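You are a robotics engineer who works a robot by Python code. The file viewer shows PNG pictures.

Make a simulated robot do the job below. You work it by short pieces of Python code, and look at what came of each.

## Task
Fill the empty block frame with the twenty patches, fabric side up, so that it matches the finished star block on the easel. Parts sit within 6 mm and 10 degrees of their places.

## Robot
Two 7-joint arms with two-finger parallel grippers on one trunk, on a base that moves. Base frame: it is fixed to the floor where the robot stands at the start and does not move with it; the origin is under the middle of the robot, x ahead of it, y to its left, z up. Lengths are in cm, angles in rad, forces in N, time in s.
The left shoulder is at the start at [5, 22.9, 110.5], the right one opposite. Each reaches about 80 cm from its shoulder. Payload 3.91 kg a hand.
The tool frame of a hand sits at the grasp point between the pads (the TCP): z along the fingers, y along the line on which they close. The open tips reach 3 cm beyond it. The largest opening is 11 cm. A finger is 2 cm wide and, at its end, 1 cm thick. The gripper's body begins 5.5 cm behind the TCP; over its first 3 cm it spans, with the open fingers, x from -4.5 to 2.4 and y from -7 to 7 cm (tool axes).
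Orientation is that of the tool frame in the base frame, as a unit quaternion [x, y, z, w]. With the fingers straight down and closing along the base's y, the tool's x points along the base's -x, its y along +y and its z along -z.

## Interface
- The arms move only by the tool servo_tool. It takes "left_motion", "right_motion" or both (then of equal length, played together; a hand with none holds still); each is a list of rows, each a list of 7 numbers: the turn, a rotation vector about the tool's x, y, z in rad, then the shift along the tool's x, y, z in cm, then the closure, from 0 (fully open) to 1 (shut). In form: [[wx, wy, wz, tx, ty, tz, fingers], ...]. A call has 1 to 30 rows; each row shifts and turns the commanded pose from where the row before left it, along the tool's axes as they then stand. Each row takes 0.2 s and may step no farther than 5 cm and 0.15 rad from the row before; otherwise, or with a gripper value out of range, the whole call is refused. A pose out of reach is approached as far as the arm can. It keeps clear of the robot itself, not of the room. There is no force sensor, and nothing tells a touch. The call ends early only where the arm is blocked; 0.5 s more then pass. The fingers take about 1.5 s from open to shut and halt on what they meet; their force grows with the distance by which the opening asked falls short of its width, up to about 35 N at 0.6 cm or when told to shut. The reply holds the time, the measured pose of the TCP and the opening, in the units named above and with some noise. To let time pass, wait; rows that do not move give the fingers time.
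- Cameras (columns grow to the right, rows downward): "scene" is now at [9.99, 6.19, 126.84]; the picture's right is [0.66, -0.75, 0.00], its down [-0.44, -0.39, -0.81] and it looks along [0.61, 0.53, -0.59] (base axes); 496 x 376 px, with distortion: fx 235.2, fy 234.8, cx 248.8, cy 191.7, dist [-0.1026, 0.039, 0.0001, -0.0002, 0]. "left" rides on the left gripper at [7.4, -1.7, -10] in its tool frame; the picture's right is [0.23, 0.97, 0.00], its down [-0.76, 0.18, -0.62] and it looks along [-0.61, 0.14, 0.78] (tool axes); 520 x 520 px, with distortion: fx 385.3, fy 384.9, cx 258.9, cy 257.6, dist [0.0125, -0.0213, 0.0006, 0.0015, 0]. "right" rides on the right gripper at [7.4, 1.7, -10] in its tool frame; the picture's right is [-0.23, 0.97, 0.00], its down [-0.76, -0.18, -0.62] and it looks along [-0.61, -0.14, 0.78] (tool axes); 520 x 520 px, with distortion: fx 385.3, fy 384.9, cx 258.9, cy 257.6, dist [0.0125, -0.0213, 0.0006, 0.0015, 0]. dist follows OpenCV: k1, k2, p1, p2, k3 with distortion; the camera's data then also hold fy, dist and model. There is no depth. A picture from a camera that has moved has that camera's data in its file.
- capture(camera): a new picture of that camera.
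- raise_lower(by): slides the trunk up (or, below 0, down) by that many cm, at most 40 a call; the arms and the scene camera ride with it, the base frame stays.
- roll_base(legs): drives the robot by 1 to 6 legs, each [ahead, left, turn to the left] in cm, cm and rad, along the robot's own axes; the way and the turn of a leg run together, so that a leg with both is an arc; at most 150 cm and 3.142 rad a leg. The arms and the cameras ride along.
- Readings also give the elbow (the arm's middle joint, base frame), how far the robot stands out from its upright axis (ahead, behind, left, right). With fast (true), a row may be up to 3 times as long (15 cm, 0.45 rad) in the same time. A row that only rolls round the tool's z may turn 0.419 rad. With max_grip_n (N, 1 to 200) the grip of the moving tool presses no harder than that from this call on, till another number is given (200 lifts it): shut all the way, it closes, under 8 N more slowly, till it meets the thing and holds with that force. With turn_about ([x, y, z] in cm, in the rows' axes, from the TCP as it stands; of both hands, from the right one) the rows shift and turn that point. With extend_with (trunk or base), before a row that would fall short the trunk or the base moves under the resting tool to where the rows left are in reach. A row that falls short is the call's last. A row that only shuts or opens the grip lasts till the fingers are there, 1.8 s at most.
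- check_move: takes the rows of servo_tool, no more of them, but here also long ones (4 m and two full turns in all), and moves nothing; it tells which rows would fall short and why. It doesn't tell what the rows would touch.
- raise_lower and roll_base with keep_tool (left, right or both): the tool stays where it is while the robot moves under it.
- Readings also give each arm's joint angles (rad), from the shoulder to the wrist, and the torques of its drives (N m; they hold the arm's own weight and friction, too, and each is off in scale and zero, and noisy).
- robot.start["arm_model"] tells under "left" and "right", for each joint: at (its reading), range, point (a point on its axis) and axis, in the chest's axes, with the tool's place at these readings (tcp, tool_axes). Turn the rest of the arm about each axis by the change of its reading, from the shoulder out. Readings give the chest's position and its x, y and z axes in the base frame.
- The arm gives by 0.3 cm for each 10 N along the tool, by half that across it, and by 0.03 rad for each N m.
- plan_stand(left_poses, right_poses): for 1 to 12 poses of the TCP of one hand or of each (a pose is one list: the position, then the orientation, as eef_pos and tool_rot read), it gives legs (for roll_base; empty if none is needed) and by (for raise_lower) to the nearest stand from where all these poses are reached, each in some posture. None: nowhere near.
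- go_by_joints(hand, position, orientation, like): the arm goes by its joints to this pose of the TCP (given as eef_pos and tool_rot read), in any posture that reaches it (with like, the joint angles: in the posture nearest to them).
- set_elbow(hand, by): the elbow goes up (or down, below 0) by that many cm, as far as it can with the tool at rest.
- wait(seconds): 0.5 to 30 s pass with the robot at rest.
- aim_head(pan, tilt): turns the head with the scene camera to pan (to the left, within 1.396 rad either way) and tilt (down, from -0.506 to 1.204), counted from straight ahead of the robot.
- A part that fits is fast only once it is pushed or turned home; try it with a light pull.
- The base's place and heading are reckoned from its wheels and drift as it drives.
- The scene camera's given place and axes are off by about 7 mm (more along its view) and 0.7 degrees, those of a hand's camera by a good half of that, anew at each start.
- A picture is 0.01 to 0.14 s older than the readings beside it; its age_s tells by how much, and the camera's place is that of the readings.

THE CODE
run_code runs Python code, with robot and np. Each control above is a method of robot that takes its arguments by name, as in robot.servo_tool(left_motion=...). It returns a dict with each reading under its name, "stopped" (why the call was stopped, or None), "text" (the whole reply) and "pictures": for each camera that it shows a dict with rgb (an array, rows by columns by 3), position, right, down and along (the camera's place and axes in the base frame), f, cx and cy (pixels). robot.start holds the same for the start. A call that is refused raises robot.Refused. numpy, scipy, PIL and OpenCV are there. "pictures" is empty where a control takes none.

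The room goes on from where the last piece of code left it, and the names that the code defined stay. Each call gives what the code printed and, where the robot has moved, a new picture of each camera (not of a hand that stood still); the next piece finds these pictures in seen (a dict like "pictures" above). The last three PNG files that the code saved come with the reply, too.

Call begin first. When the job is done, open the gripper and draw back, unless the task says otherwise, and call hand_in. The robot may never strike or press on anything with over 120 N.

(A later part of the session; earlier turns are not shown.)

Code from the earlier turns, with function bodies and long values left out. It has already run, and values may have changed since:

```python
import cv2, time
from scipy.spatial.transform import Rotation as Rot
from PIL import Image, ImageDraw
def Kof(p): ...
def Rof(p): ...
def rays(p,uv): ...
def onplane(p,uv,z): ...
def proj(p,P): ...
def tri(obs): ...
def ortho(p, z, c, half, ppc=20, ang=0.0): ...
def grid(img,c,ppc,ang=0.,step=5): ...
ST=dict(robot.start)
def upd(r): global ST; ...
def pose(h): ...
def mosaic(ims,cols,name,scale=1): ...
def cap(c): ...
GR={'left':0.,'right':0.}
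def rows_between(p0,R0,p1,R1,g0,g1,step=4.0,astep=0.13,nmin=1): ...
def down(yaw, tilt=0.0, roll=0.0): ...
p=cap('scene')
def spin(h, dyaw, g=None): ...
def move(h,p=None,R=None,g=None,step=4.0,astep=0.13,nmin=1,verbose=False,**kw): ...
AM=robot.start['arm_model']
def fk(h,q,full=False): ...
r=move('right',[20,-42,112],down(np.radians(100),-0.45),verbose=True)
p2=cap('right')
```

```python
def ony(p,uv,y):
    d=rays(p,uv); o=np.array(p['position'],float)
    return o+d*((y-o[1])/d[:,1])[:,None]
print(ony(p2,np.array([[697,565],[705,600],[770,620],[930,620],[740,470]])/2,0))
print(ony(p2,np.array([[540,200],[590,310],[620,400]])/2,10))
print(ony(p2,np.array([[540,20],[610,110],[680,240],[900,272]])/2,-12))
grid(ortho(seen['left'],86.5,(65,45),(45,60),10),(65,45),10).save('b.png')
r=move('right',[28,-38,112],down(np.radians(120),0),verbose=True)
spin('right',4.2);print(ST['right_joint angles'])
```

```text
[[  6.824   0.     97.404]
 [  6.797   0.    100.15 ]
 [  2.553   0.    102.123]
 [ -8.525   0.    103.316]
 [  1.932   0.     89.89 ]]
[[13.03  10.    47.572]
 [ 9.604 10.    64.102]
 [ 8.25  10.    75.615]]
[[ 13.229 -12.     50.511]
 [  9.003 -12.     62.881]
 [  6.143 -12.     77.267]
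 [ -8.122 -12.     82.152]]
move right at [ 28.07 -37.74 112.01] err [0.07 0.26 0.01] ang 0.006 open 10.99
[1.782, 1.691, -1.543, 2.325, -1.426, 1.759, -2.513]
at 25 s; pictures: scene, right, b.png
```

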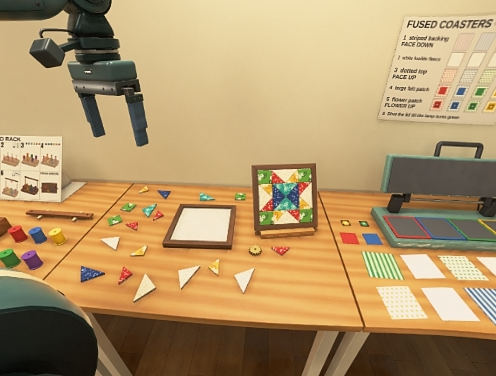

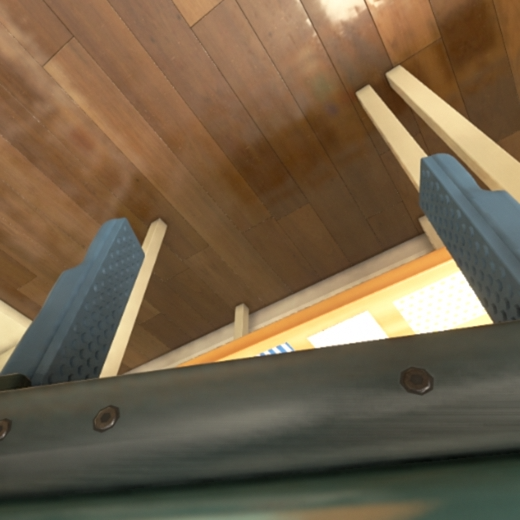

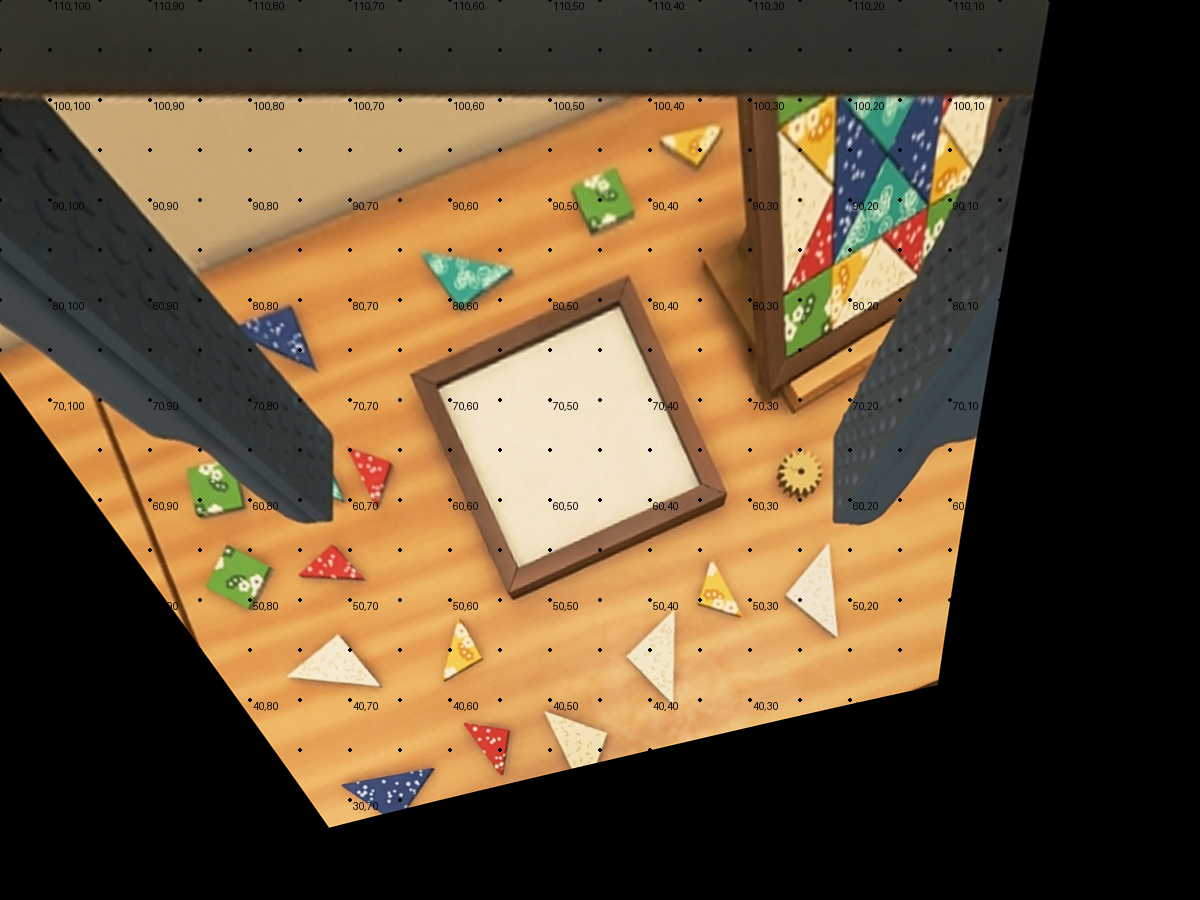

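```python
A0=np.radians(21.5)
N=np.array([np.cos(A0),np.sin(A0)]);T=np.array([-np.sin(A0),np.cos(A0)])
def nt(p): p=np.array(p); return np.array([p[...,:2]@N,p[...,:2]@T]).T
def xy(n,t): return n*N+t*T
def roll(legs,**kw):
    t0=ST['t'];r=upd(robot.roll_base(legs=legs,**kw));b=ST['robot x, y, heading']
    print('base',b,'nt',nt(b[:2]),'dt %.2f'%(ST['t']-t0),[l for l in r['text'].split('\n') if not l.startswith(('left_','right_','chest','head','robot x','trunk tr','t:'))])
    return r
r=roll([[0,0,A0]])
r=roll([[0,8,0]])
for i in range(4): r=roll([[3,0,0]])
upd(robot.aim_head(pan=0.1,tilt=0.75));
```

```text
base [0.02, 0.19, 0.37] nt [0.088 0.169] dt 1.70 ['stands out: [41.9, 29.5, 54.2, 60.1]']
base [-2.61, 7.37, 0.368] nt [0.273 7.814] dt 1.70 ['stands out: [41.9, 29.5, 54.3, 60.1]']
base [-0.42, 8.7, 0.369] nt [2.798 8.249] dt 1.20 ['stands out: [42.0, 29.5, 54.2, 60.1]']
base [2.95, 9.47, 0.364] nt [6.215 7.73 ] dt 1.40 ['stands out: [41.9, 29.5, 54.2, 60.1]']
base [5.45, 10.85, 0.367] nt [9.047 8.098] dt 1.10 ['stands out: [42.0, 29.5, 54.2, 60.1]']
base [8.33, 11.74, 0.367] nt [12.053  7.87 ] dt 1.20 ['stands out: [42.0, 29.5, 54.2, 60.1]']
at 35 s; pictures: scene, right, left
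```

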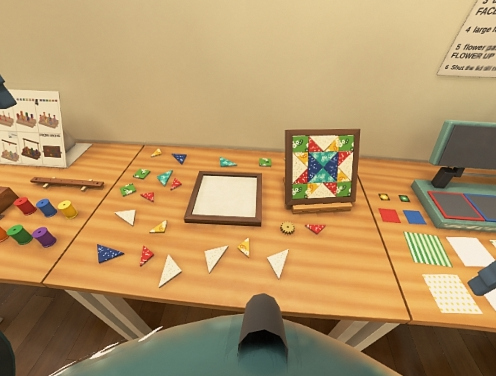

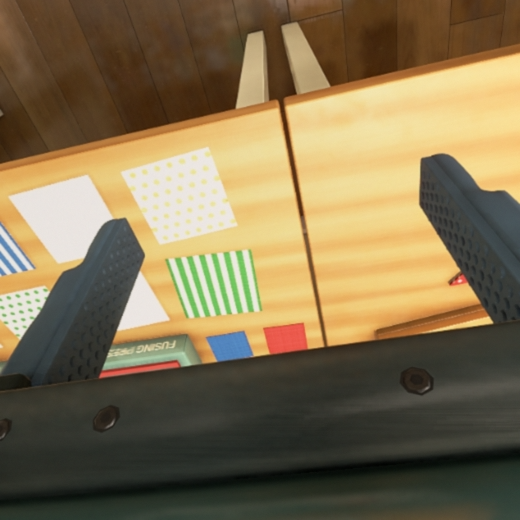

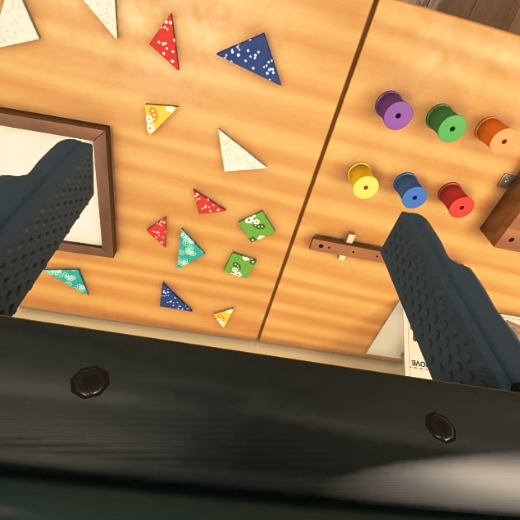

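```python
for i in range(3):
    t0=ST['t'];r=roll([[3,0,0]])
    if ST['t']-t0>1.6: break
```

```text
base [10.95, 12.72, 0.371] nt [14.85   7.822] dt 1.30 ['stands out: [41.9, 29.5, 54.2, 60.1]']
base [13.71, 14.02, 0.367] nt [17.894  8.02 ] dt 1.40 ['stands out: [41.9, 29.5, 54.2, 60.1]']
base [16.58, 15.22, 0.37] nt [21.004  8.084] dt 1.20 ['stands out: [42.0, 29.5, 54.2, 60.1]']
at 39 s; pictures: scene, right, left
```

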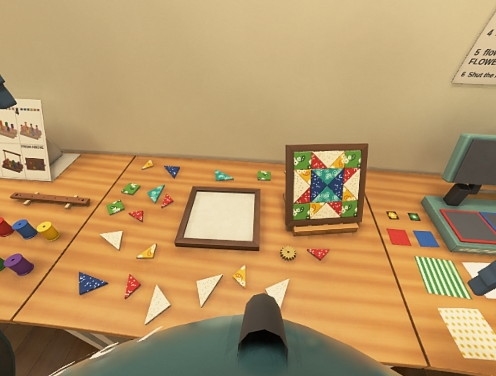

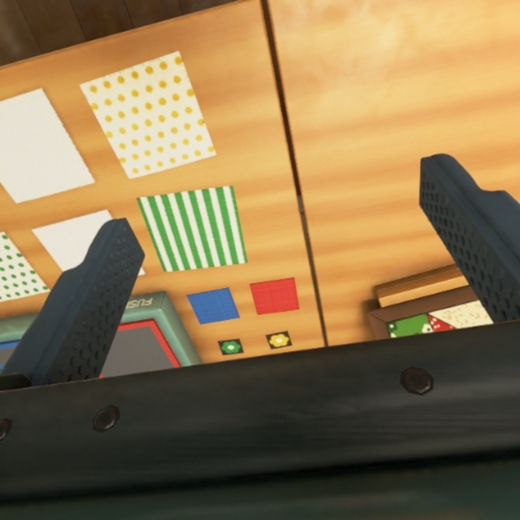

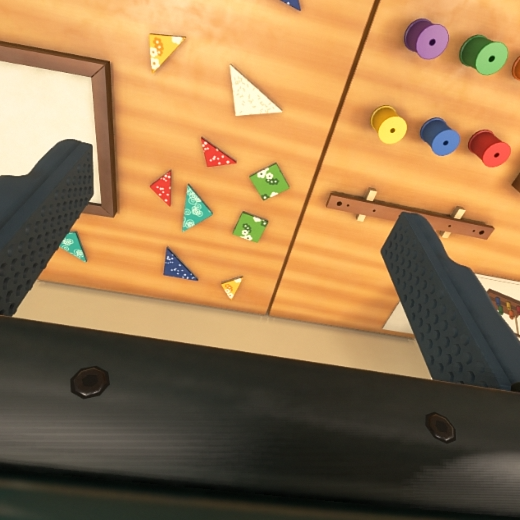

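```python
def P3(n,t,z): return np.array([*xy(n,t),z])
print(nt(pose('left')[0]))
r=move('left',P3(62,30,122),down(A0-0.2),verbose=True); V1=cap('left')
r=move('left',P3(76,26,124),down(A0-0.8,-0.15),verbose=True); V2=cap('left')
print(ST['left_joint angles'])
mosaic([np.rot90(V1['rgb'],2),np.rot90(V2['rgb'],2)],2,'a.png',1.5)
```

```text
[58.66  50.064]
move left at [ 46.58  50.64 121.95] err [-0.111  0.004 -0.05 ] ang 0.005 open 10.99
move left at [ 61.17  52.08 124.13] err [-0.013  0.035  0.13 ] ang 0.006 open 10.99
[-1.091, 2.564, 1.347, 1.297, 1.955, -1.569, -0.089]
at 42 s; pictures: scene, left, a.png
```

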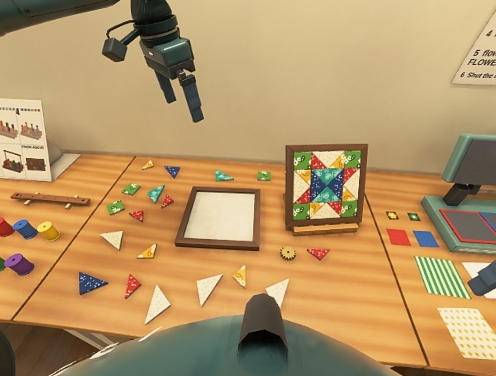

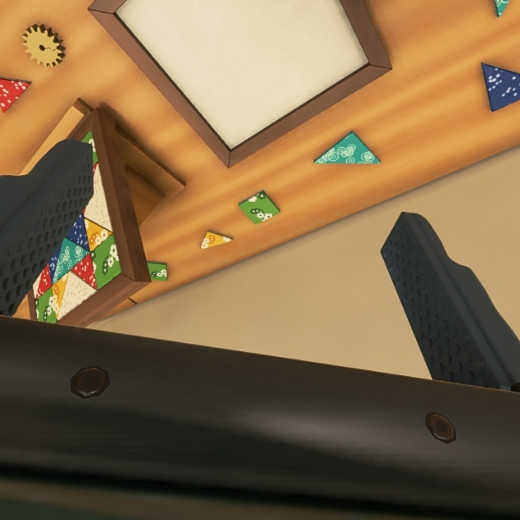

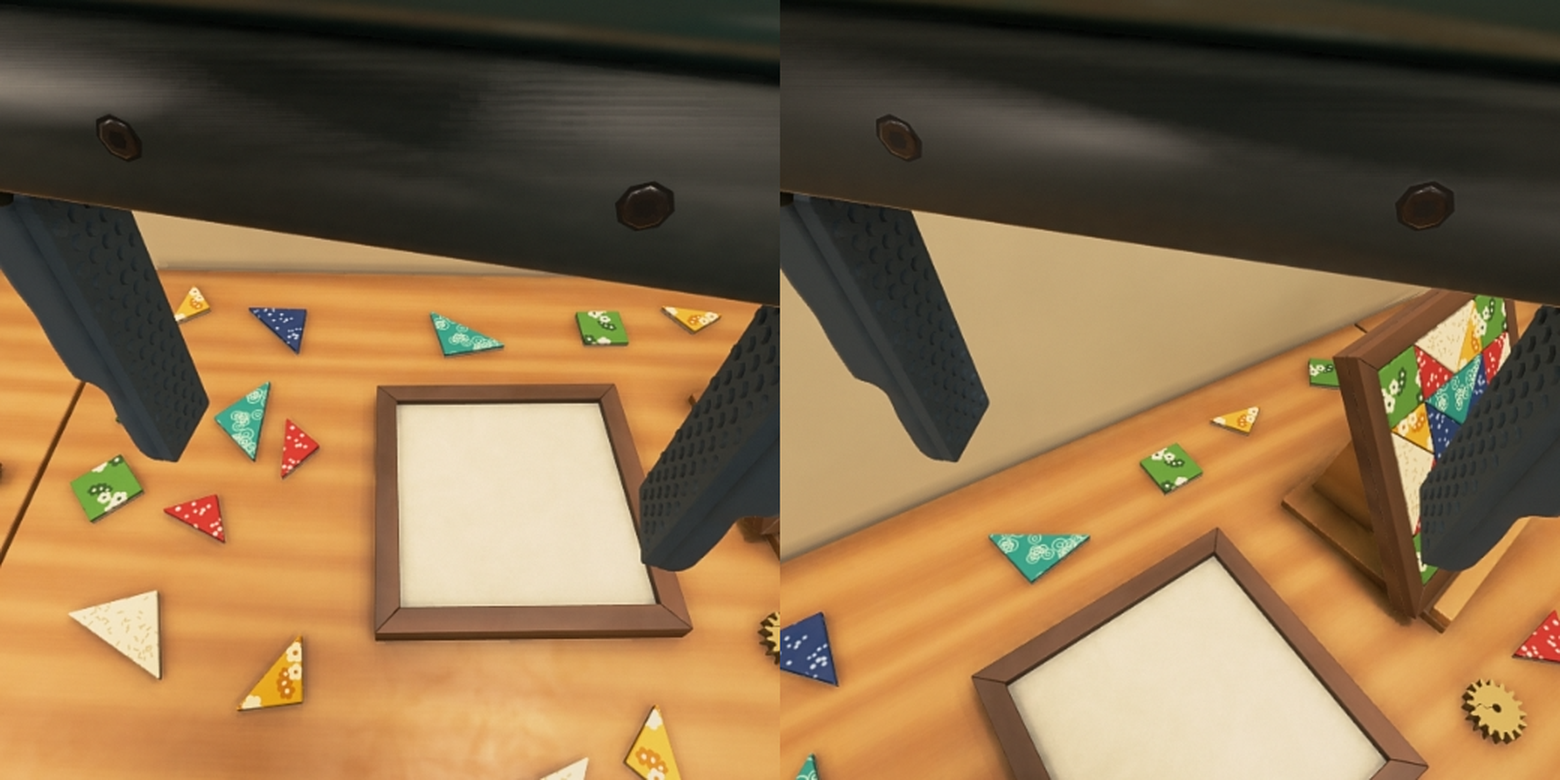

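```python
print(nt(onplane(V2,[[157,271],[216,240],[259,207]],86.5)))
def rel(a,l,z):
    x,y,hd=ST['robot x, y, heading']
    return np.array([x+a*np.cos(hd)-l*np.sin(hd),y+a*np.sin(hd)+l*np.cos(hd),z])
spin('right',-4.4)
r=move('right',rel(20,-44,106),down(A0+np.radians(100),-0.3),verbose=True)
p2=cap('right')
Image.fromarray(np.rot90(p2['rgb'],2)).resize((1040,1040),Image.LANCZOS).save('a.png')
print(nt(p2['position']),p2['position'],p2['along'])
```

```text
[[103.351 -15.937]
 [102.555  -1.422]
 [100.258   8.761]]
move right at [ 50.87 -18.54 106.14] err [-0.278  0.02   0.14 ] ang 0.005 open 10.99
[ 40.784 -46.149] [ 54.86 -27.99 113.47] [-0.3    0.767 -0.567]
at 46 s; pictures: scene, right, a.png
```

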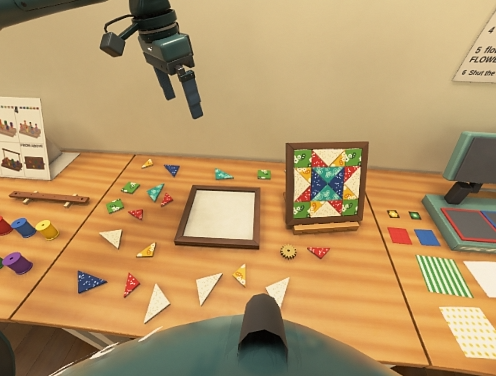

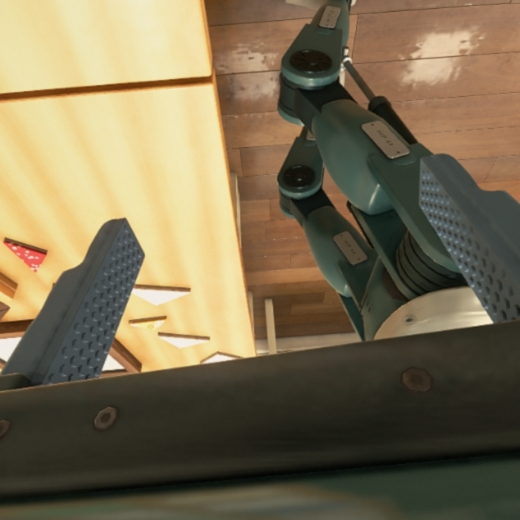

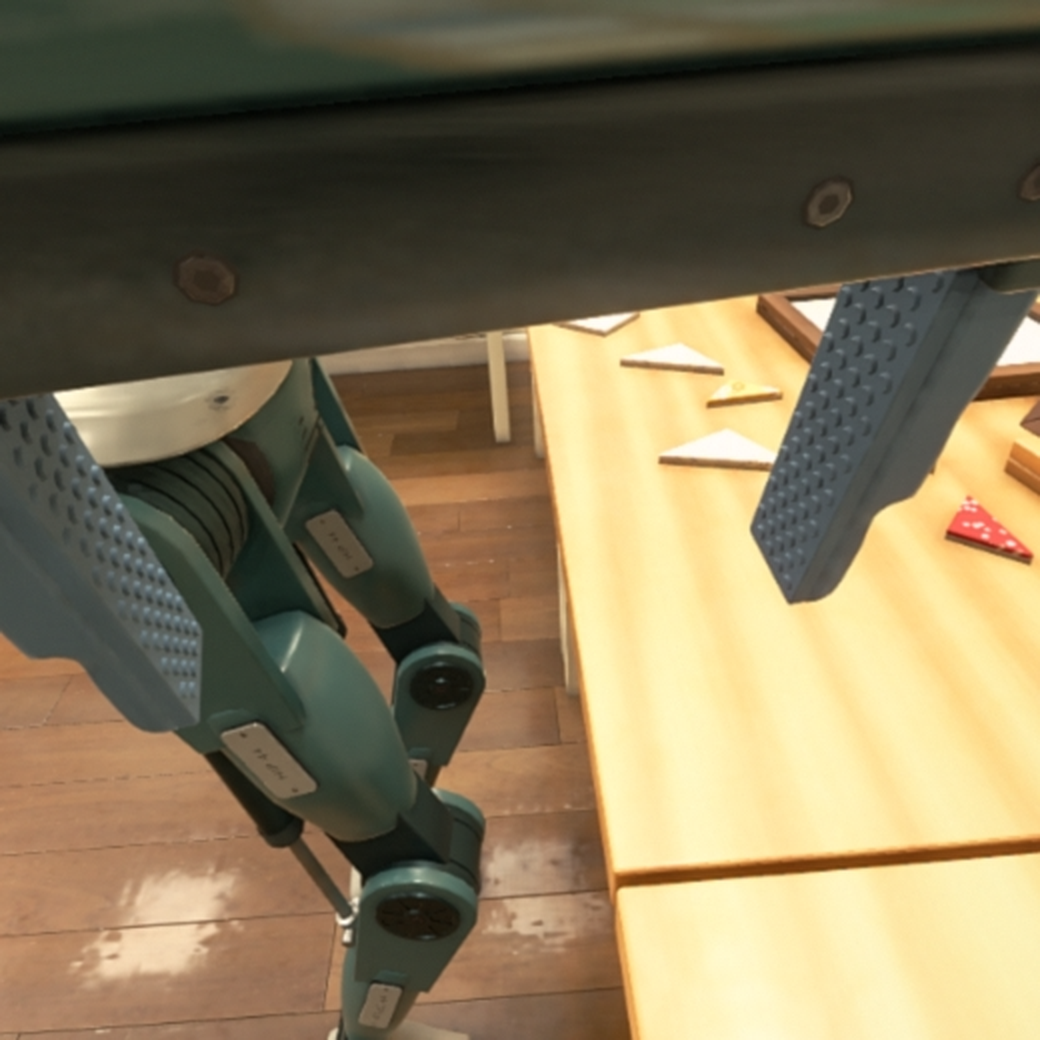

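```python
for i in range(3):
    t0=ST['t'];r=roll([[3,0,0]])
    if ST['t']-t0>1.6: break
```

```text
base [19.29, 15.83, 0.371] nt [23.749  7.659] dt 1.40 ['stands out: [60.7, 29.5, 44.9, 56.6]']
base [22.03, 16.78, 0.371] nt [26.647  7.538] dt 1.30 ['stands out: [60.7, 29.5, 44.9, 56.6]']
base [25.15, 18.83, 0.371] nt [30.301  8.302] dt 1.40 ['stands out: [60.7, 29.5, 44.9, 56.6]']
at 50 s; pictures: scene, right, left
```

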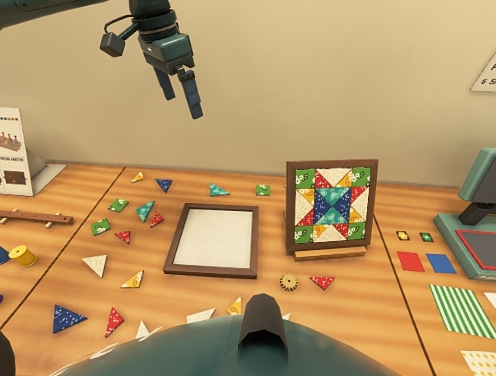

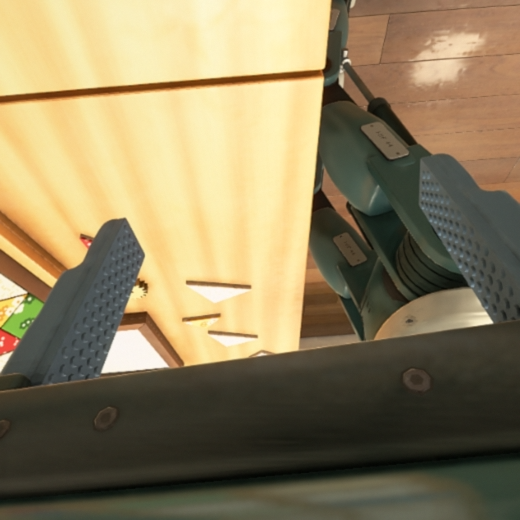

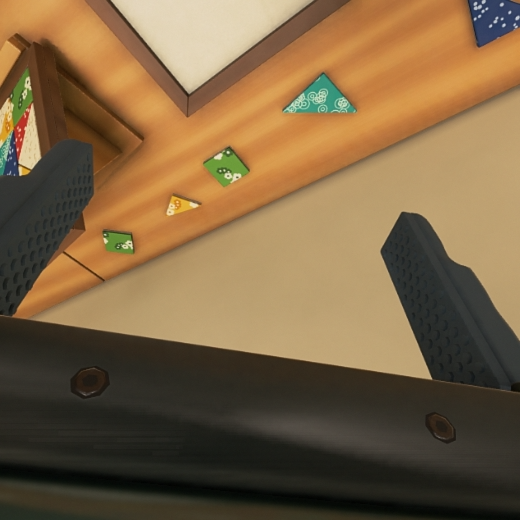

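```python
V3=cap('left')
def ntgrid(img,cn,ct,ppc,step=5):
    im=Image.fromarray(img);d=ImageDraw.Draw(im);H,W=img.shape[:2]
    R=max(H,W)/ppc
    for x in np.arange(np.floor((cn-R)/step)*step,cn+R,step):
        for y in np.arange(np.floor((ct-R)/step)*step,ct+R,step):
            u=W/2-(y-ct)*ppc;v=H/2-(x-cn)*ppc
            d.ellipse([u-1.5,v-1.5,u+1.5,v+1.5],fill=(0,0,255))
            if x%(2*step)==0 and y%(2*step)==0: d.text((u+3,v),f'{x:.0f},{y:.0f}',fill=(0,0,255))
    return im
def omap(p,cn,ct,half,ppc=15,z=86.5,step=5): return ntgrid(ortho(p,z,xy(cn,ct),half,ppc,A0),cn,ct,ppc,step)
omap(V3,92,5,(22,35),16).save('a.png')
q=np.array(ST['left_joint angles']);print(q)
from scipy.optimize import least_squares
def chestT():
    return np.array(ST['chest position']),np.array(ST['chest axes']).T
def ik(h,P,R,q0,w=0.02,ch=None):
    c,Rc=chestT() if ch is None else ch
    lo,hi=np.array(AM[h]['range']).T
    Pl=Rc.T@(np.array(P)-c);Rl=Rc.T@R.as_matrix()
    def f(q):
        p,r=fk(h,q);return np.r_[p-Pl,30*Rot.from_matrix(Rl.T@r).as_rotvec(),w*(q-q0)]
    s=least_squares(f,np.clip(q0,lo+.03,hi-.03),bounds=(lo+.02,hi-.02))
    return s.x,np.linalg.norm(s.fun[:6])
def elbow(h,q):
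    c,Rc=chestT();return Rc@fk(h,q,True)[2][3]+c
for q0 in [q,np.array([2.05,0.58,-1.79,1.3,1.955,-1.57,-0.09]),np.array([1.2,0.8,-1.2,1.3,1.955,-1.57,-0.09])]:
    for n_,t_,z_ in [(60,35,110),(80,21,90),(55,5,90),(60,55,90)]:
        qq,e=ik('left',P3(n_,t_,z_),down(A0),q0);print(qq,round(e,2),nt(elbow('left',qq)),elbow('left',qq)[2].round(1))
```

```text
[-1.08   2.569  1.351  1.285  1.962 -1.581 -0.093]
[-1.084  1.811  1.223  2.403  1.74  -1.574  1.059] 0.0 [43.579 60.185] 128.6
[-1.132  2.546  0.634  1.844  1.796 -0.712  0.999] 10.58 [59.559 46.847] 134.6
[-1.132  2.546  0.798  2.445  1.388 -0.745  1.779] 17.25 [59.592 46.642] 134.9
[-1.132  1.466  0.632  1.914  1.342 -1.118  0.319] 0.0 [33.947 61.532] 122.5
[ 2.052  1.331 -1.912  2.403  1.74  -1.575  1.059] 0.0 [43.586 60.189] 128.5
[ 1.534  0.444 -2.041  1.429  1.609 -1.086  0.99 ] 0.0 [63.729 42.113] 122.9
[ 1.249  0.149 -1.864  2.007  1.134 -1.413  1.947] 0.0 [64.142 33.105] 114.5
[ 1.651  1.644 -2.185  1.914  1.368 -1.074  0.33 ] 0.0 [34.592 61.611] 123.7
[ 1.326  1.322 -1.132  2.403  1.681 -1.751  1.084] 0.0 [44.442 60.117] 123.4
[ 1.149  0.504 -1.444  1.429  1.217 -1.44   0.931] 0.0 [60.772 43.659] 113.6
[ 0.801  0.195 -1.482  2.007  0.843 -1.797  1.697] 0.0 [57.22 34.49] 103.6
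[ 0.933  1.63  -1.503  1.914  1.397 -1.025  0.34 ] 0.0 [35.34  61.634] 124.9
at 50 s; pictures: a.png
```

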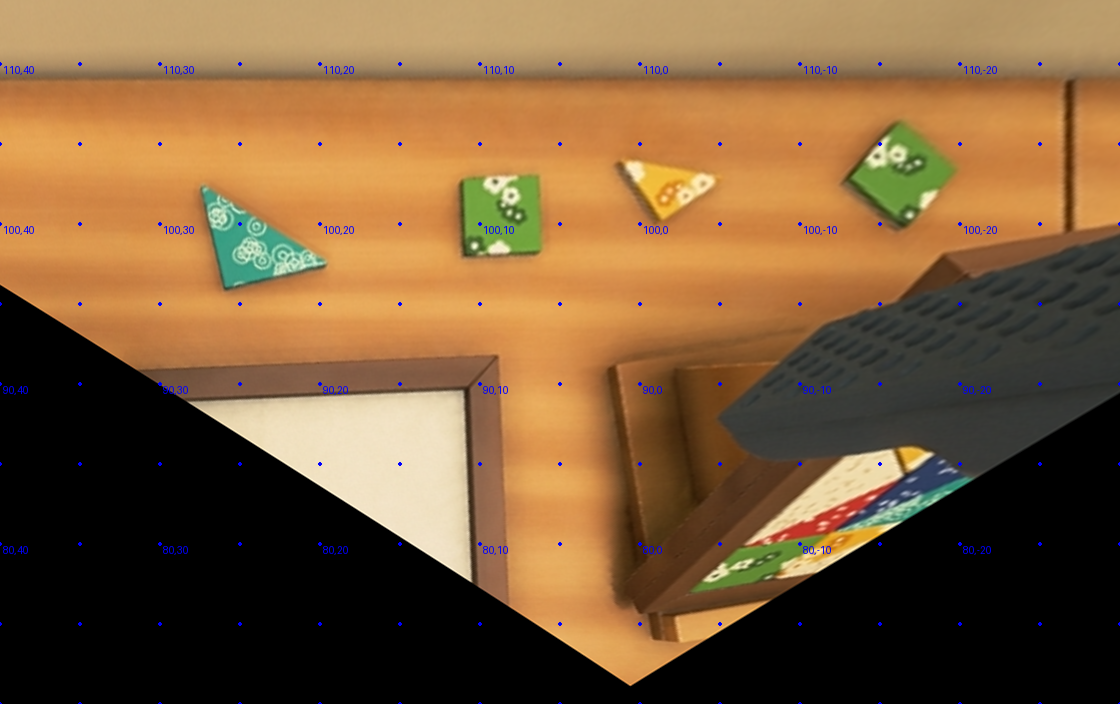

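```python
r=move('right',rel(22,-42,113),down(A0+np.radians(100),-0.2),verbose=True)
spin('right',3.4)
r=move('left',P3(66,45,116),down(A0),verbose=True)
q=np.array(ST['left_joint angles']);print(q)
def gbj(h,P,R,like=None):
    kw={} if like is None else {'like':[float(x) for x in like]}
    r=upd(robot.go_by_joints(hand=h,position=[float(x) for x in P],orientation=[float(x) for x in R.as_quat()],**kw))
    print('gbj',pose(h)[0]-P,ST[h+'_joint angles'],r['stopped']);return r
qq,e=ik('left',P3(66,45,116),down(A0),np.array([1.9,1.2,-1.8,2.1,1.7,-1.6,0.5]));print(qq,e)
r=gbj('left',P3(66,45,116),down(A0),qq)
```

```text
move right at [ 60.92 -12.31 113.11] err [0.04  0.026 0.11 ] ang 0.007 open 10.99
move left at [ 44.86  66.03 116.04] err [-0.055 -0.028  0.04 ] ang 0.004 open 10.99
[-0.637  1.765  0.874  2.037  1.817 -1.7    0.62 ]
[ 2.015  1.418 -1.726  2.039  1.761 -1.792  0.644] 5.15181762391389e-06
gbj [ 0.065  0.002 -0.02 ] [1.751, 1.419, -1.452, 2.039, 1.735, -1.822, 0.648] None
at 62 s; pictures: scene, right, left
```

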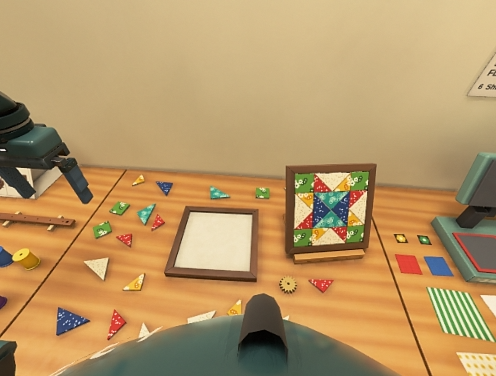

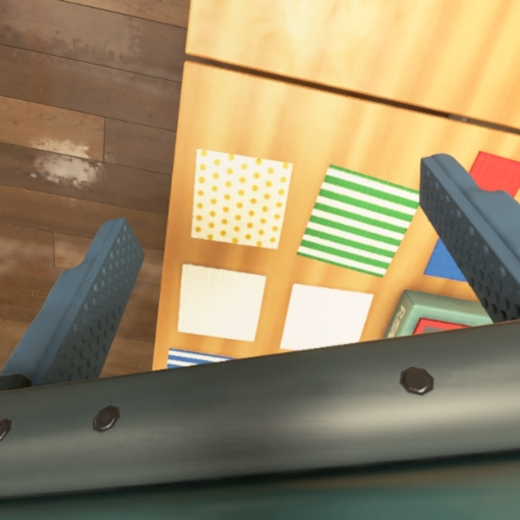

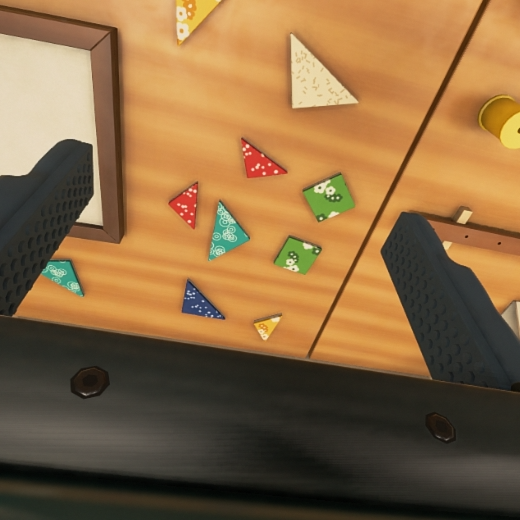

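```python
upd(robot.raise_lower(by=-5))
def go(h,p,R=None,**kw):
    return move(h,p,R,**kw)
def yawof(R):
    x=-R.as_matrix()[:,0]; y=R.as_matrix()[:,1]
    return np.arctan2(-y[0],y[1])
def look(h='left',w=0.0):
    if w: upd(robot.wait(seconds=w))
    return cap(h)
CV=[]
c0=np.array([77,47.])
for yaw,z,tilt,back in [(0,108,0,9),(0,98,0,3),(50,102,0,5),(100,100,0,4),(140,100,0,4),(70,104,0.35,2),(0,104,0.4,1),(-50,102,0,5),(-100,100,0,4),(-50,104,0.35,2),(0,100,-0.25,6)]:
    y=np.radians(yaw);pp=c0-back*np.array([np.cos(y),np.sin(y)])
    r=move('left',P3(*pp,z),down(A0+y,tilt))
    if not r['ok']: continue
    CV.append(look(w=0.5));print(yaw,ST['left_joint angles'],ST['chest position'])
mosaic([p['rgb'] for p in CV],4,'a.png',0.75)
```

```text
0 [1.695, 1.419, -1.492, 1.965, 1.66, -1.749, 0.559] [24.97, 18.26, 120.48]
0 [1.489, 1.26, -1.58, 1.747, 1.532, -1.487, 0.494] [24.96, 18.26, 120.48]
50 [1.534, 1.201, -1.518, 1.812, 1.564, -1.593, 1.494] [25.11, 18.22, 120.82]
100 [1.487, 1.094, -1.527, 1.649, 1.534, -1.545, 2.304] [25.05, 18.28, 121.05]
140 [1.464, 1.044, -1.487, 1.517, 1.517, -1.56, 2.922] [25.05, 18.28, 121.05]
70 [1.475, 1.162, -1.408, 1.468, 1.871, -1.655, 1.555] [25.05, 18.28, 121.01]
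0 [1.573, 0.976, -1.574, 1.302, 1.712, -1.943, 0.358] [25.02, 18.27, 121.53]
-50 [1.503, 1.311, -1.485, 1.684, 1.557, -1.59, -0.49] [25.07, 18.18, 120.85]
-100 [1.457, 1.189, -1.487, 1.506, 1.534, -1.548, -1.424] [25.05, 18.32, 121.02]
-50 [1.564, 1.042, -1.534, 1.545, 1.431, -1.927, -0.396] [24.98, 18.26, 120.88]
0 [1.356, 1.48, -1.433, 2.046, 1.381, -1.306, 0.599] [24.98, 18.26, 120.88]
at 89 s; pictures: scene, right, left, a.png
```

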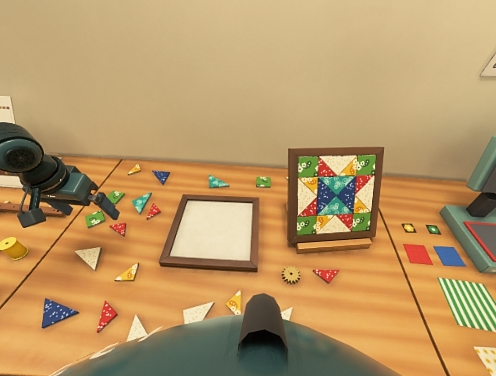

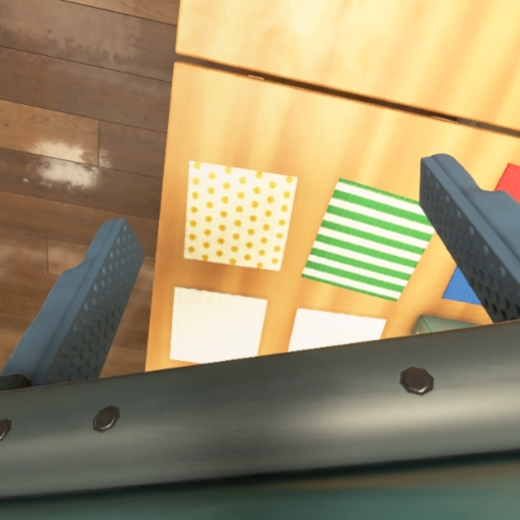

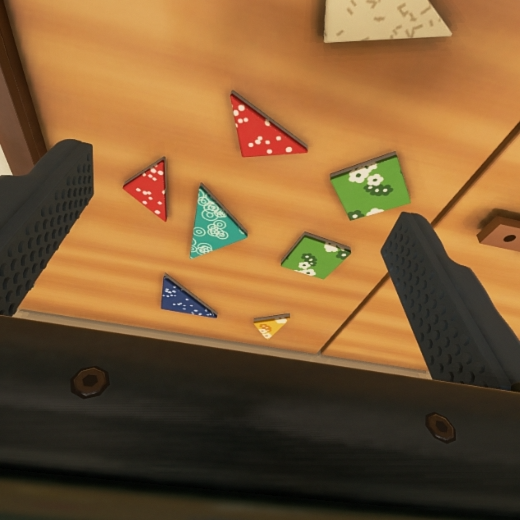

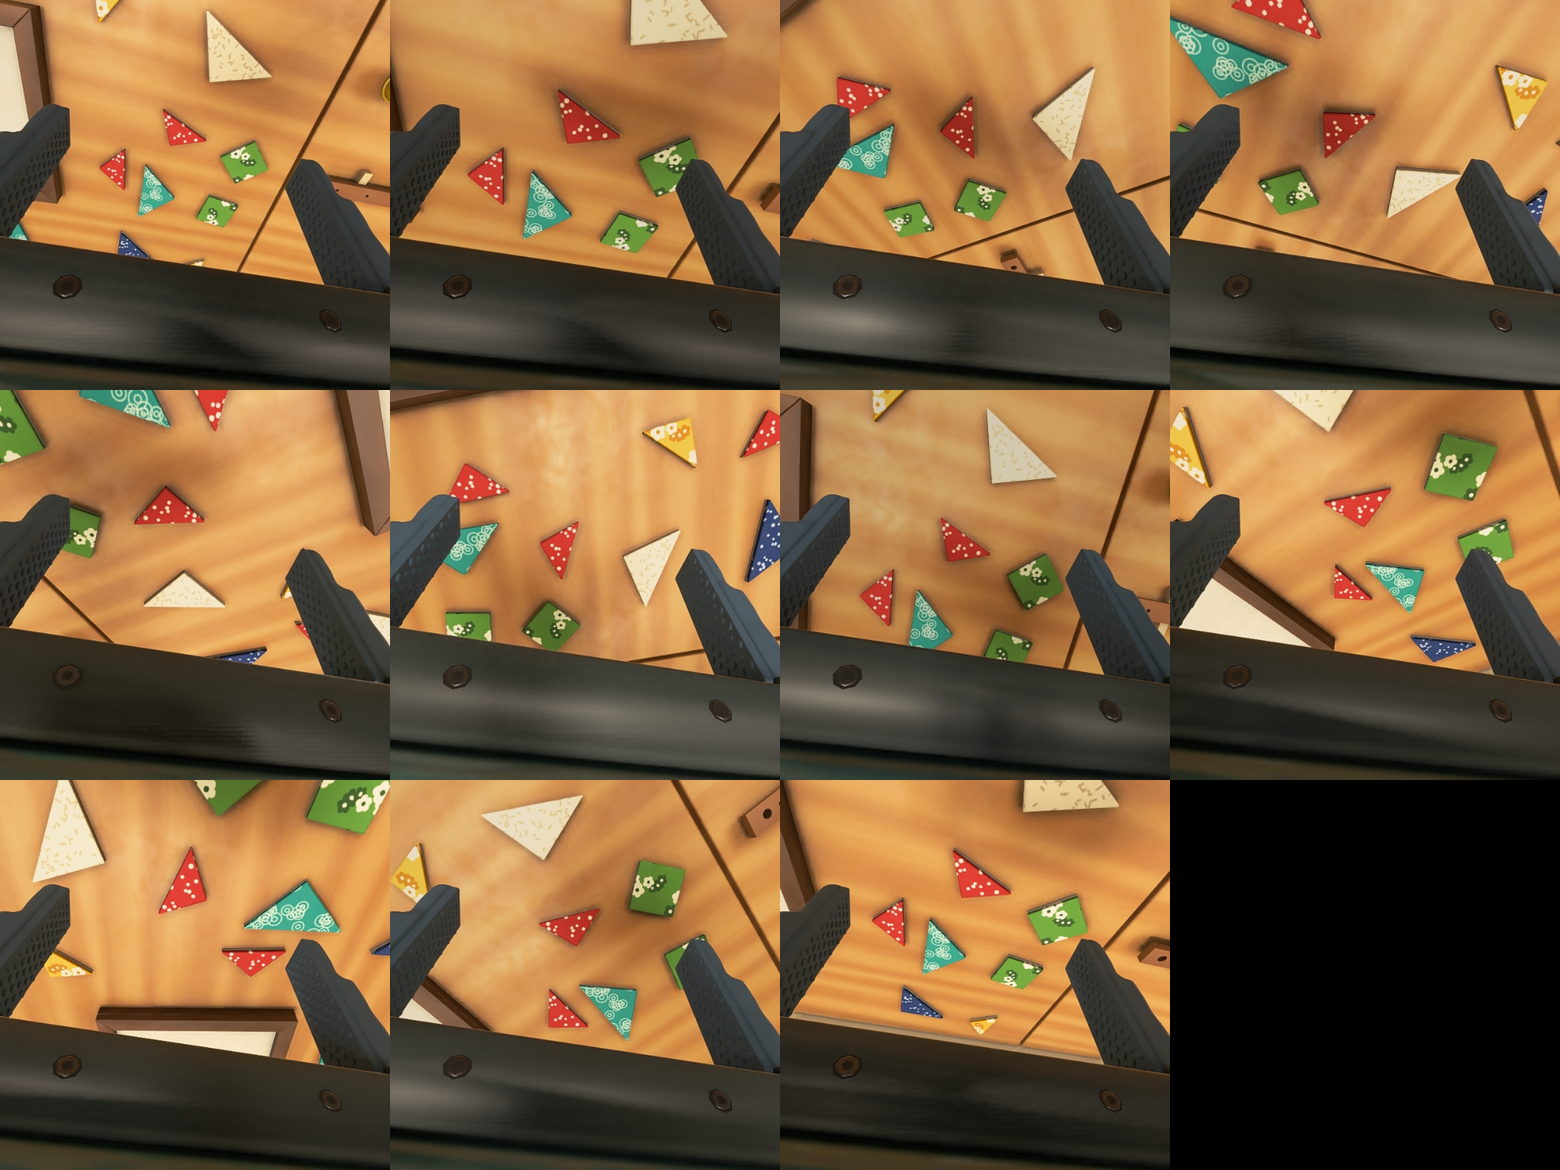

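```python
# nominal mount from picture data
def mount(p):
    Rt=p['tr'].as_matrix();return Rt.T@(np.array(p['position'])-p['tp']),Rt.T@Rof(p).T
ms=[mount(p) for p in CV];print(np.array([m[0] for m in ms]))
MP={'left':np.mean([m[0] for m in ms],0)};MR={'left':Rot.from_matrix([m[1] for m in ms]).mean()}
print(MR['left'].as_matrix(),[round((MR['left'].inv()*Rot.from_matrix(m[1])).magnitude(),4) for m in ms])
CAL={'left':np.zeros(6)}
def fix(p,cal=None,h='left',d=None):
    cal=CAL[h] if cal is None else cal
    U,_,Vt=np.linalg.svd(Rof(p).T);Rc=U@Vt
    Rt=Rc@MR[h].as_matrix().T      # tool rot from camera axes (4 decimals)
    tp=(p['tp']+np.array(p['position'])-Rt@MP[h])/2
    if d is not None: tp=tp+d[:3];Rt=Rot.from_rotvec(d[3:]).as_matrix()@Rt
    Rc=Rt@Rot.from_rotvec(cal[3:]).as_matrix()@MR[h].as_matrix()
    q=dict(p);q['position']=tp+Rt@(MP[h]+cal[:3]);q['right'],q['down'],q['along']=Rc.T
    q['TP']=tp;q['TR']=Rt
    return q
OCC=np.zeros((520,520),np.uint8)
cv2.fillPoly(OCC,[np.array([[0,172],[28,170],[60,135],[97,138],[98,202],[20,315],[425,374],[376,250],[398,206],[428,212],[452,256],[475,264],[520,355],[520,520],[0,520]])],1)
def ortho2(p,z,cn,ct,half,ppc,occ=OCC):
    q=dict(p);q['rgb']=np.dstack([p['rgb'],(1-occ)*255]).astype(np.uint8)
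    o=ortho(q,z,xy(cn,ct),half,ppc,A0);return o[...,:3].copy(),o[...,3]>250
def px2nt(u,v,cn,ct,half,ppc): return np.array([cn+half-v/ppc,ct+half-u/ppc])
ZT=86.5
omap(fix(CV[0]),78,46,18,25).save('a.png')
```

```text
[[  7.418  -1.898 -10.014]
 [  7.424  -1.877 -10.065]
 [  7.54   -1.77   -9.972]
 [  7.517  -1.57  -10.041]
 [  7.362  -1.498 -10.06 ]
 [  7.291  -1.739  -9.994]
 [  7.329  -1.795  -9.979]
 [  7.3    -1.848 -10.095]
 [  7.18   -1.733  -9.856]
 [  7.232  -1.914  -9.952]
 [  7.377  -1.748  -9.974]]
[[ 0.227 -0.762 -0.607]
 [ 0.974  0.178  0.141]
 [ 0.001 -0.623  0.782]] [0.002, 0.0021, 0.0022, 0.0011, 0.0017, 0.0028, 0.0017, 0.0022, 0.0027, 0.0014, 0.0019]
at 89 s; pictures: a.png
```

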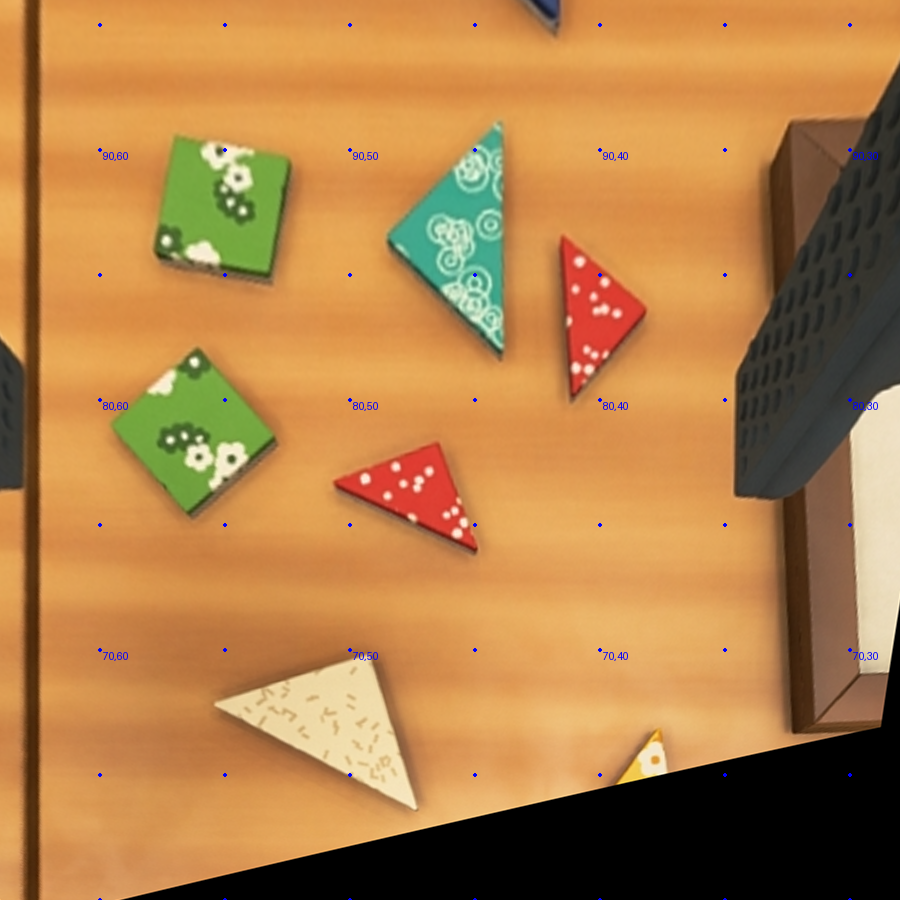

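```python
for p in CV:
    print(np.array(p['position'])-p['tp']-p['tr'].apply([7.36,-1.72,-10]),p['age_s'])
r=robot.capture(camera='left');print(r.keys())
for i in range(5):
    r=robot.capture(camera='left');print(r.get('left_eef_pos'),r['pictures']['left']['position'],r['pictures']['left']['along'],r.get('t'))
for i in range(5):
    r=upd(robot.wait(seconds=0.5));print(r.get('left_eef_pos'),r['left_tool_rot'],r['chest position'],r['robot x, y, heading'],r.get('t'))
```

```text
[ 0.011 -0.187  0.012] 0.027
[-0.002 -0.169  0.066] 0.023
[-0.009 -0.187 -0.028] 0.05
[-0.046 -0.212  0.042] 0.028
[-0.068 -0.212  0.06 ] 0.022
[ 0.017  0.064 -0.029] 0.032
[ 0.046 -0.063 -0.031] 0.024
[-0.008 -0.141  0.095] 0.018
[ 0.023 -0.179 -0.143] 0.045
[-0.003 -0.22  -0.09 ] 0.038
[ 0.002 -0.03  -0.03 ] 0.031
dict_keys(['stopped', 'text', 'taken', 'pictures'])
None [ 40.55  64.39 107.75] [ 0.673  0.42  -0.609] None
None [ 40.55  64.39 107.75] [ 0.673  0.42  -0.609] None
None [ 40.55  64.39 107.75] [ 0.673  0.42  -0.609] None
None [ 40.55  64.39 107.75] [ 0.673  0.42  -0.609] None
None [ 40.55  64.39 107.75] [ 0.673  0.42  -0.609] None
[48.82, 69.58, 99.9] [-0.187, 0.974, 0.024, 0.121] [24.98, 18.26, 120.88] [25.17, 18.84, 0.371] 89.3
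[48.82, 69.57, 99.9] [-0.187, 0.974, 0.024, 0.121] [24.98, 18.26, 120.88] [25.17, 18.84, 0.371] 89.8
[48.82, 69.57, 99.9] [-0.187, 0.974, 0.024, 0.121] [24.98, 18.26, 120.88] [25.17, 18.84, 0.371] 90.3
[48.82, 69.58, 99.9] [-0.187, 0.974, 0.024, 0.121] [24.98, 18.26, 120.88] [25.17, 18.84, 0.371] 90.8
[48.82, 69.58, 99.9] [-0.187, 0.974, 0.024, 0.121] [24.98, 18.26, 120.88] [25.17, 18.84, 0.371] 91.3
at 91 s; pictures: scene
```

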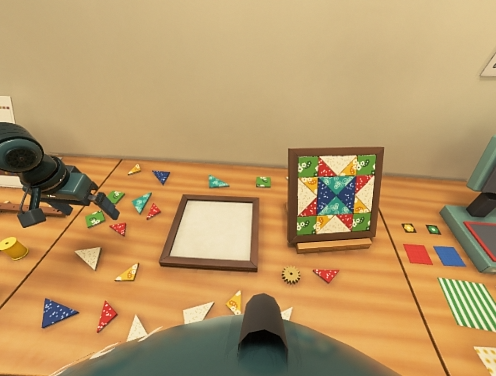

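```python
MP['left']=np.array([7.36,-1.72,-10.])
def fix(p,cal=None,h='left',d=None,src=None):
    cal=CAL[h] if cal is None else cal
    src=SRC if src is None else src
    if src=='cam':
        U,_,Vt=np.linalg.svd(Rof(p).T);Rt=U@Vt@MR[h].as_matrix().T
        tp=np.array(p['position'])-Rt@MP[h]
    else: Rt=p['tr'].as_matrix();tp=p['tp']
    if d is not None: tp=tp+d[:3];Rt=Rot.from_rotvec(d[3:]).as_matrix()@Rt
    Rc=Rt@Rot.from_rotvec(cal[3:]).as_matrix()@MR[h].as_matrix()
    q=dict(p);q['position']=tp+Rt@(MP[h]+cal[:3]);q['right'],q['down'],q['along']=Rc.T
    q['TP']=tp;q['TR']=Rt
    return q
SRC='cam'
polys=[[(177,137),(289,159),(269,274),(156,250)],[(197,349),(275,436),(190,512),(112,425)],[(500,122),(502,353),(389,240)],[(563,236),(646,309),(572,397)],[(438,443),(477,548),(335,482)],[(370,656),(416,808),(215,704)]]
polys=[np.array([px2nt(u,v,78,46,18,25) for u,v in P]) for P in polys]
def subpix(m):
    j,i=np.unravel_index(np.nanargmax(m),m.shape)
    if j in(0,m.shape[0]-1) or i in(0,m.shape[1]-1): return None
    z=m[j-1:j+2,i-1:i+2];g=np.array([(z[1,2]-z[1,0])/2,(z[2,1]-z[0,1])/2])
    H=np.array([[z[1,2]-2*z[1,1]+z[1,0],(z[2,2]+z[0,0]-z[0,2]-z[2,0])/4],[0,z[2,1]-2*z[1,1]+z[0,1]]]);H[1,0]=H[0,1]
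    d=-np.linalg.solve(H,g);return i+d[0],j+d[1],m[j,i]
def collect(ZT,D=None):
    obs=[];ppc=30
    for k,P in enumerate(polys):
        c=P.mean(0);t,_=ortho2(fix(CV[0]),ZT,*c,6,ppc)
        m=np.zeros(t.shape[:2],np.uint8);cv2.fillPoly(m,[np.round(np.c_[(c[1]+6-P[:,1])*ppc,(c[0]+6-P[:,0])*ppc]).astype(int)],1)
        m=cv2.erode(m,np.ones((15,15),np.uint8))
        tg=t[...,2].astype(np.float32)
        for i,p in enumerate(CV):
            q=fix(p);o,v=ortho2(q,ZT,*c,7.5,ppc)
            s=cv2.matchTemplate(o[...,2].astype(np.float32),tg,cv2.TM_CCOEFF_NORMED,mask=m);s[~np.isfinite(s)]=-1
            b=subpix(s)
            if b is None or b[2]<0.8: continue
            iu,iv=int(round(b[0])),int(round(b[1]))
            if v[iv:iv+360,iu:iu+360][m>0].mean()<0.99: continue
            vv,uu=np.nonzero(m);w=np.abs(tg[m>0]-np.median(tg[m>0]))
            u0,v0=(uu*w).sum()/w.sum(),(vv*w).sum()/w.sum()
            pt=px2nt(b[0]+u0,b[1]+v0,*c,7.5,ppc)
            obs.append((i,k,proj(q,[P3(*pt,ZT)])[0],b[2]))
    return obs
def ba(obs,src,x0=None):
    def f(x):
        qs=[fix(p,x[:6],src=src) for p in CV];pts=x[7:].reshape(-1,2)
        return np.r_[np.concatenate([proj(qs[i],[P3(*pts[k],x[6])])[0]-uv for i,k,uv,_ in obs]),x[:3]*0.3,x[3:6]*10]
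    x0=np.r_[np.zeros(6),86.5,np.array([P.mean(0) for P in polys]).ravel()]
    s=least_squares(f,x0);return s
for it in range(2):
    obs=collect(ZT)
    for src in ['tcp','cam']:
        s=ba(obs,src);print(src,len(obs),s.x[:7].round(4),'rms',np.sqrt(np.mean(s.fun[:-6]**2)))
    CAL['left']=s.x[:6];ZT=s.x[6]
print(np.sqrt(np.diag(np.linalg.inv(s.jac.T@s.jac)))[:7]*np.sqrt(np.mean(s.fun[:-6]**2)))
```

```text
tcp 39 [-0.002  0.306  0.471 -0.007 -0.001  0.    84.582] rms 0.5954337115627186
cam 39 [ 0.265  0.221  0.353 -0.003 -0.006 -0.012 84.4  ] rms 0.4382260897788823
tcp 46 [ 0.066  0.291  0.304 -0.006 -0.003 -0.002 84.602] rms 0.7119045025190069
cam 46 [ 0.23   0.18   0.374 -0.002 -0.006 -0.016 84.406] rms 0.5162284706057221
[0.107 0.067 0.157 0.002 0.002 0.003 0.078]
at 91 s; pictures: none, as the robot has not moved
```

```python
pts=s.x[7:].reshape(-1,2);print(pts)
def crop(p,cn,ct,half,ppc,z=None,step=1):
    o=ortho(fix(p) if 'TP' not in p and 'tp' in p else p,ZT if z is None else z,xy(cn,ct),half,ppc,A0);return ntgrid(o,cn,ct,ppc,step) if step else Image.fromarray(o)
mosaic([crop(CV[i],*pts[k],5,60,step=0) for i,k in [(1,4),(10,4),(3,1),(10,1),(8,2),(8,5)]],3,'a.png')
for i,k in [(1,4),(10,4),(3,1),(10,1),(8,2),(8,5)]:
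    q=fix(CV[i]);print(i,k,(nt(q['position'])-pts[k])/(q['position'][2]-ZT))
```

```text
[[87.838 55.725]
 [78.538 56.534]
 [86.24  45.392]
 [83.283 40.296]
 [76.182 46.99 ]
 [67.045 49.851]]
1 4 [-0.426 -0.065]
10 4 [-0.654 -0.077]
3 1 [ 0.073 -0.831]
10 1 [-0.757 -0.493]
8 2 [-0.353  0.527]
8 5 [0.413 0.349]
at 91 s; pictures: a.png
```

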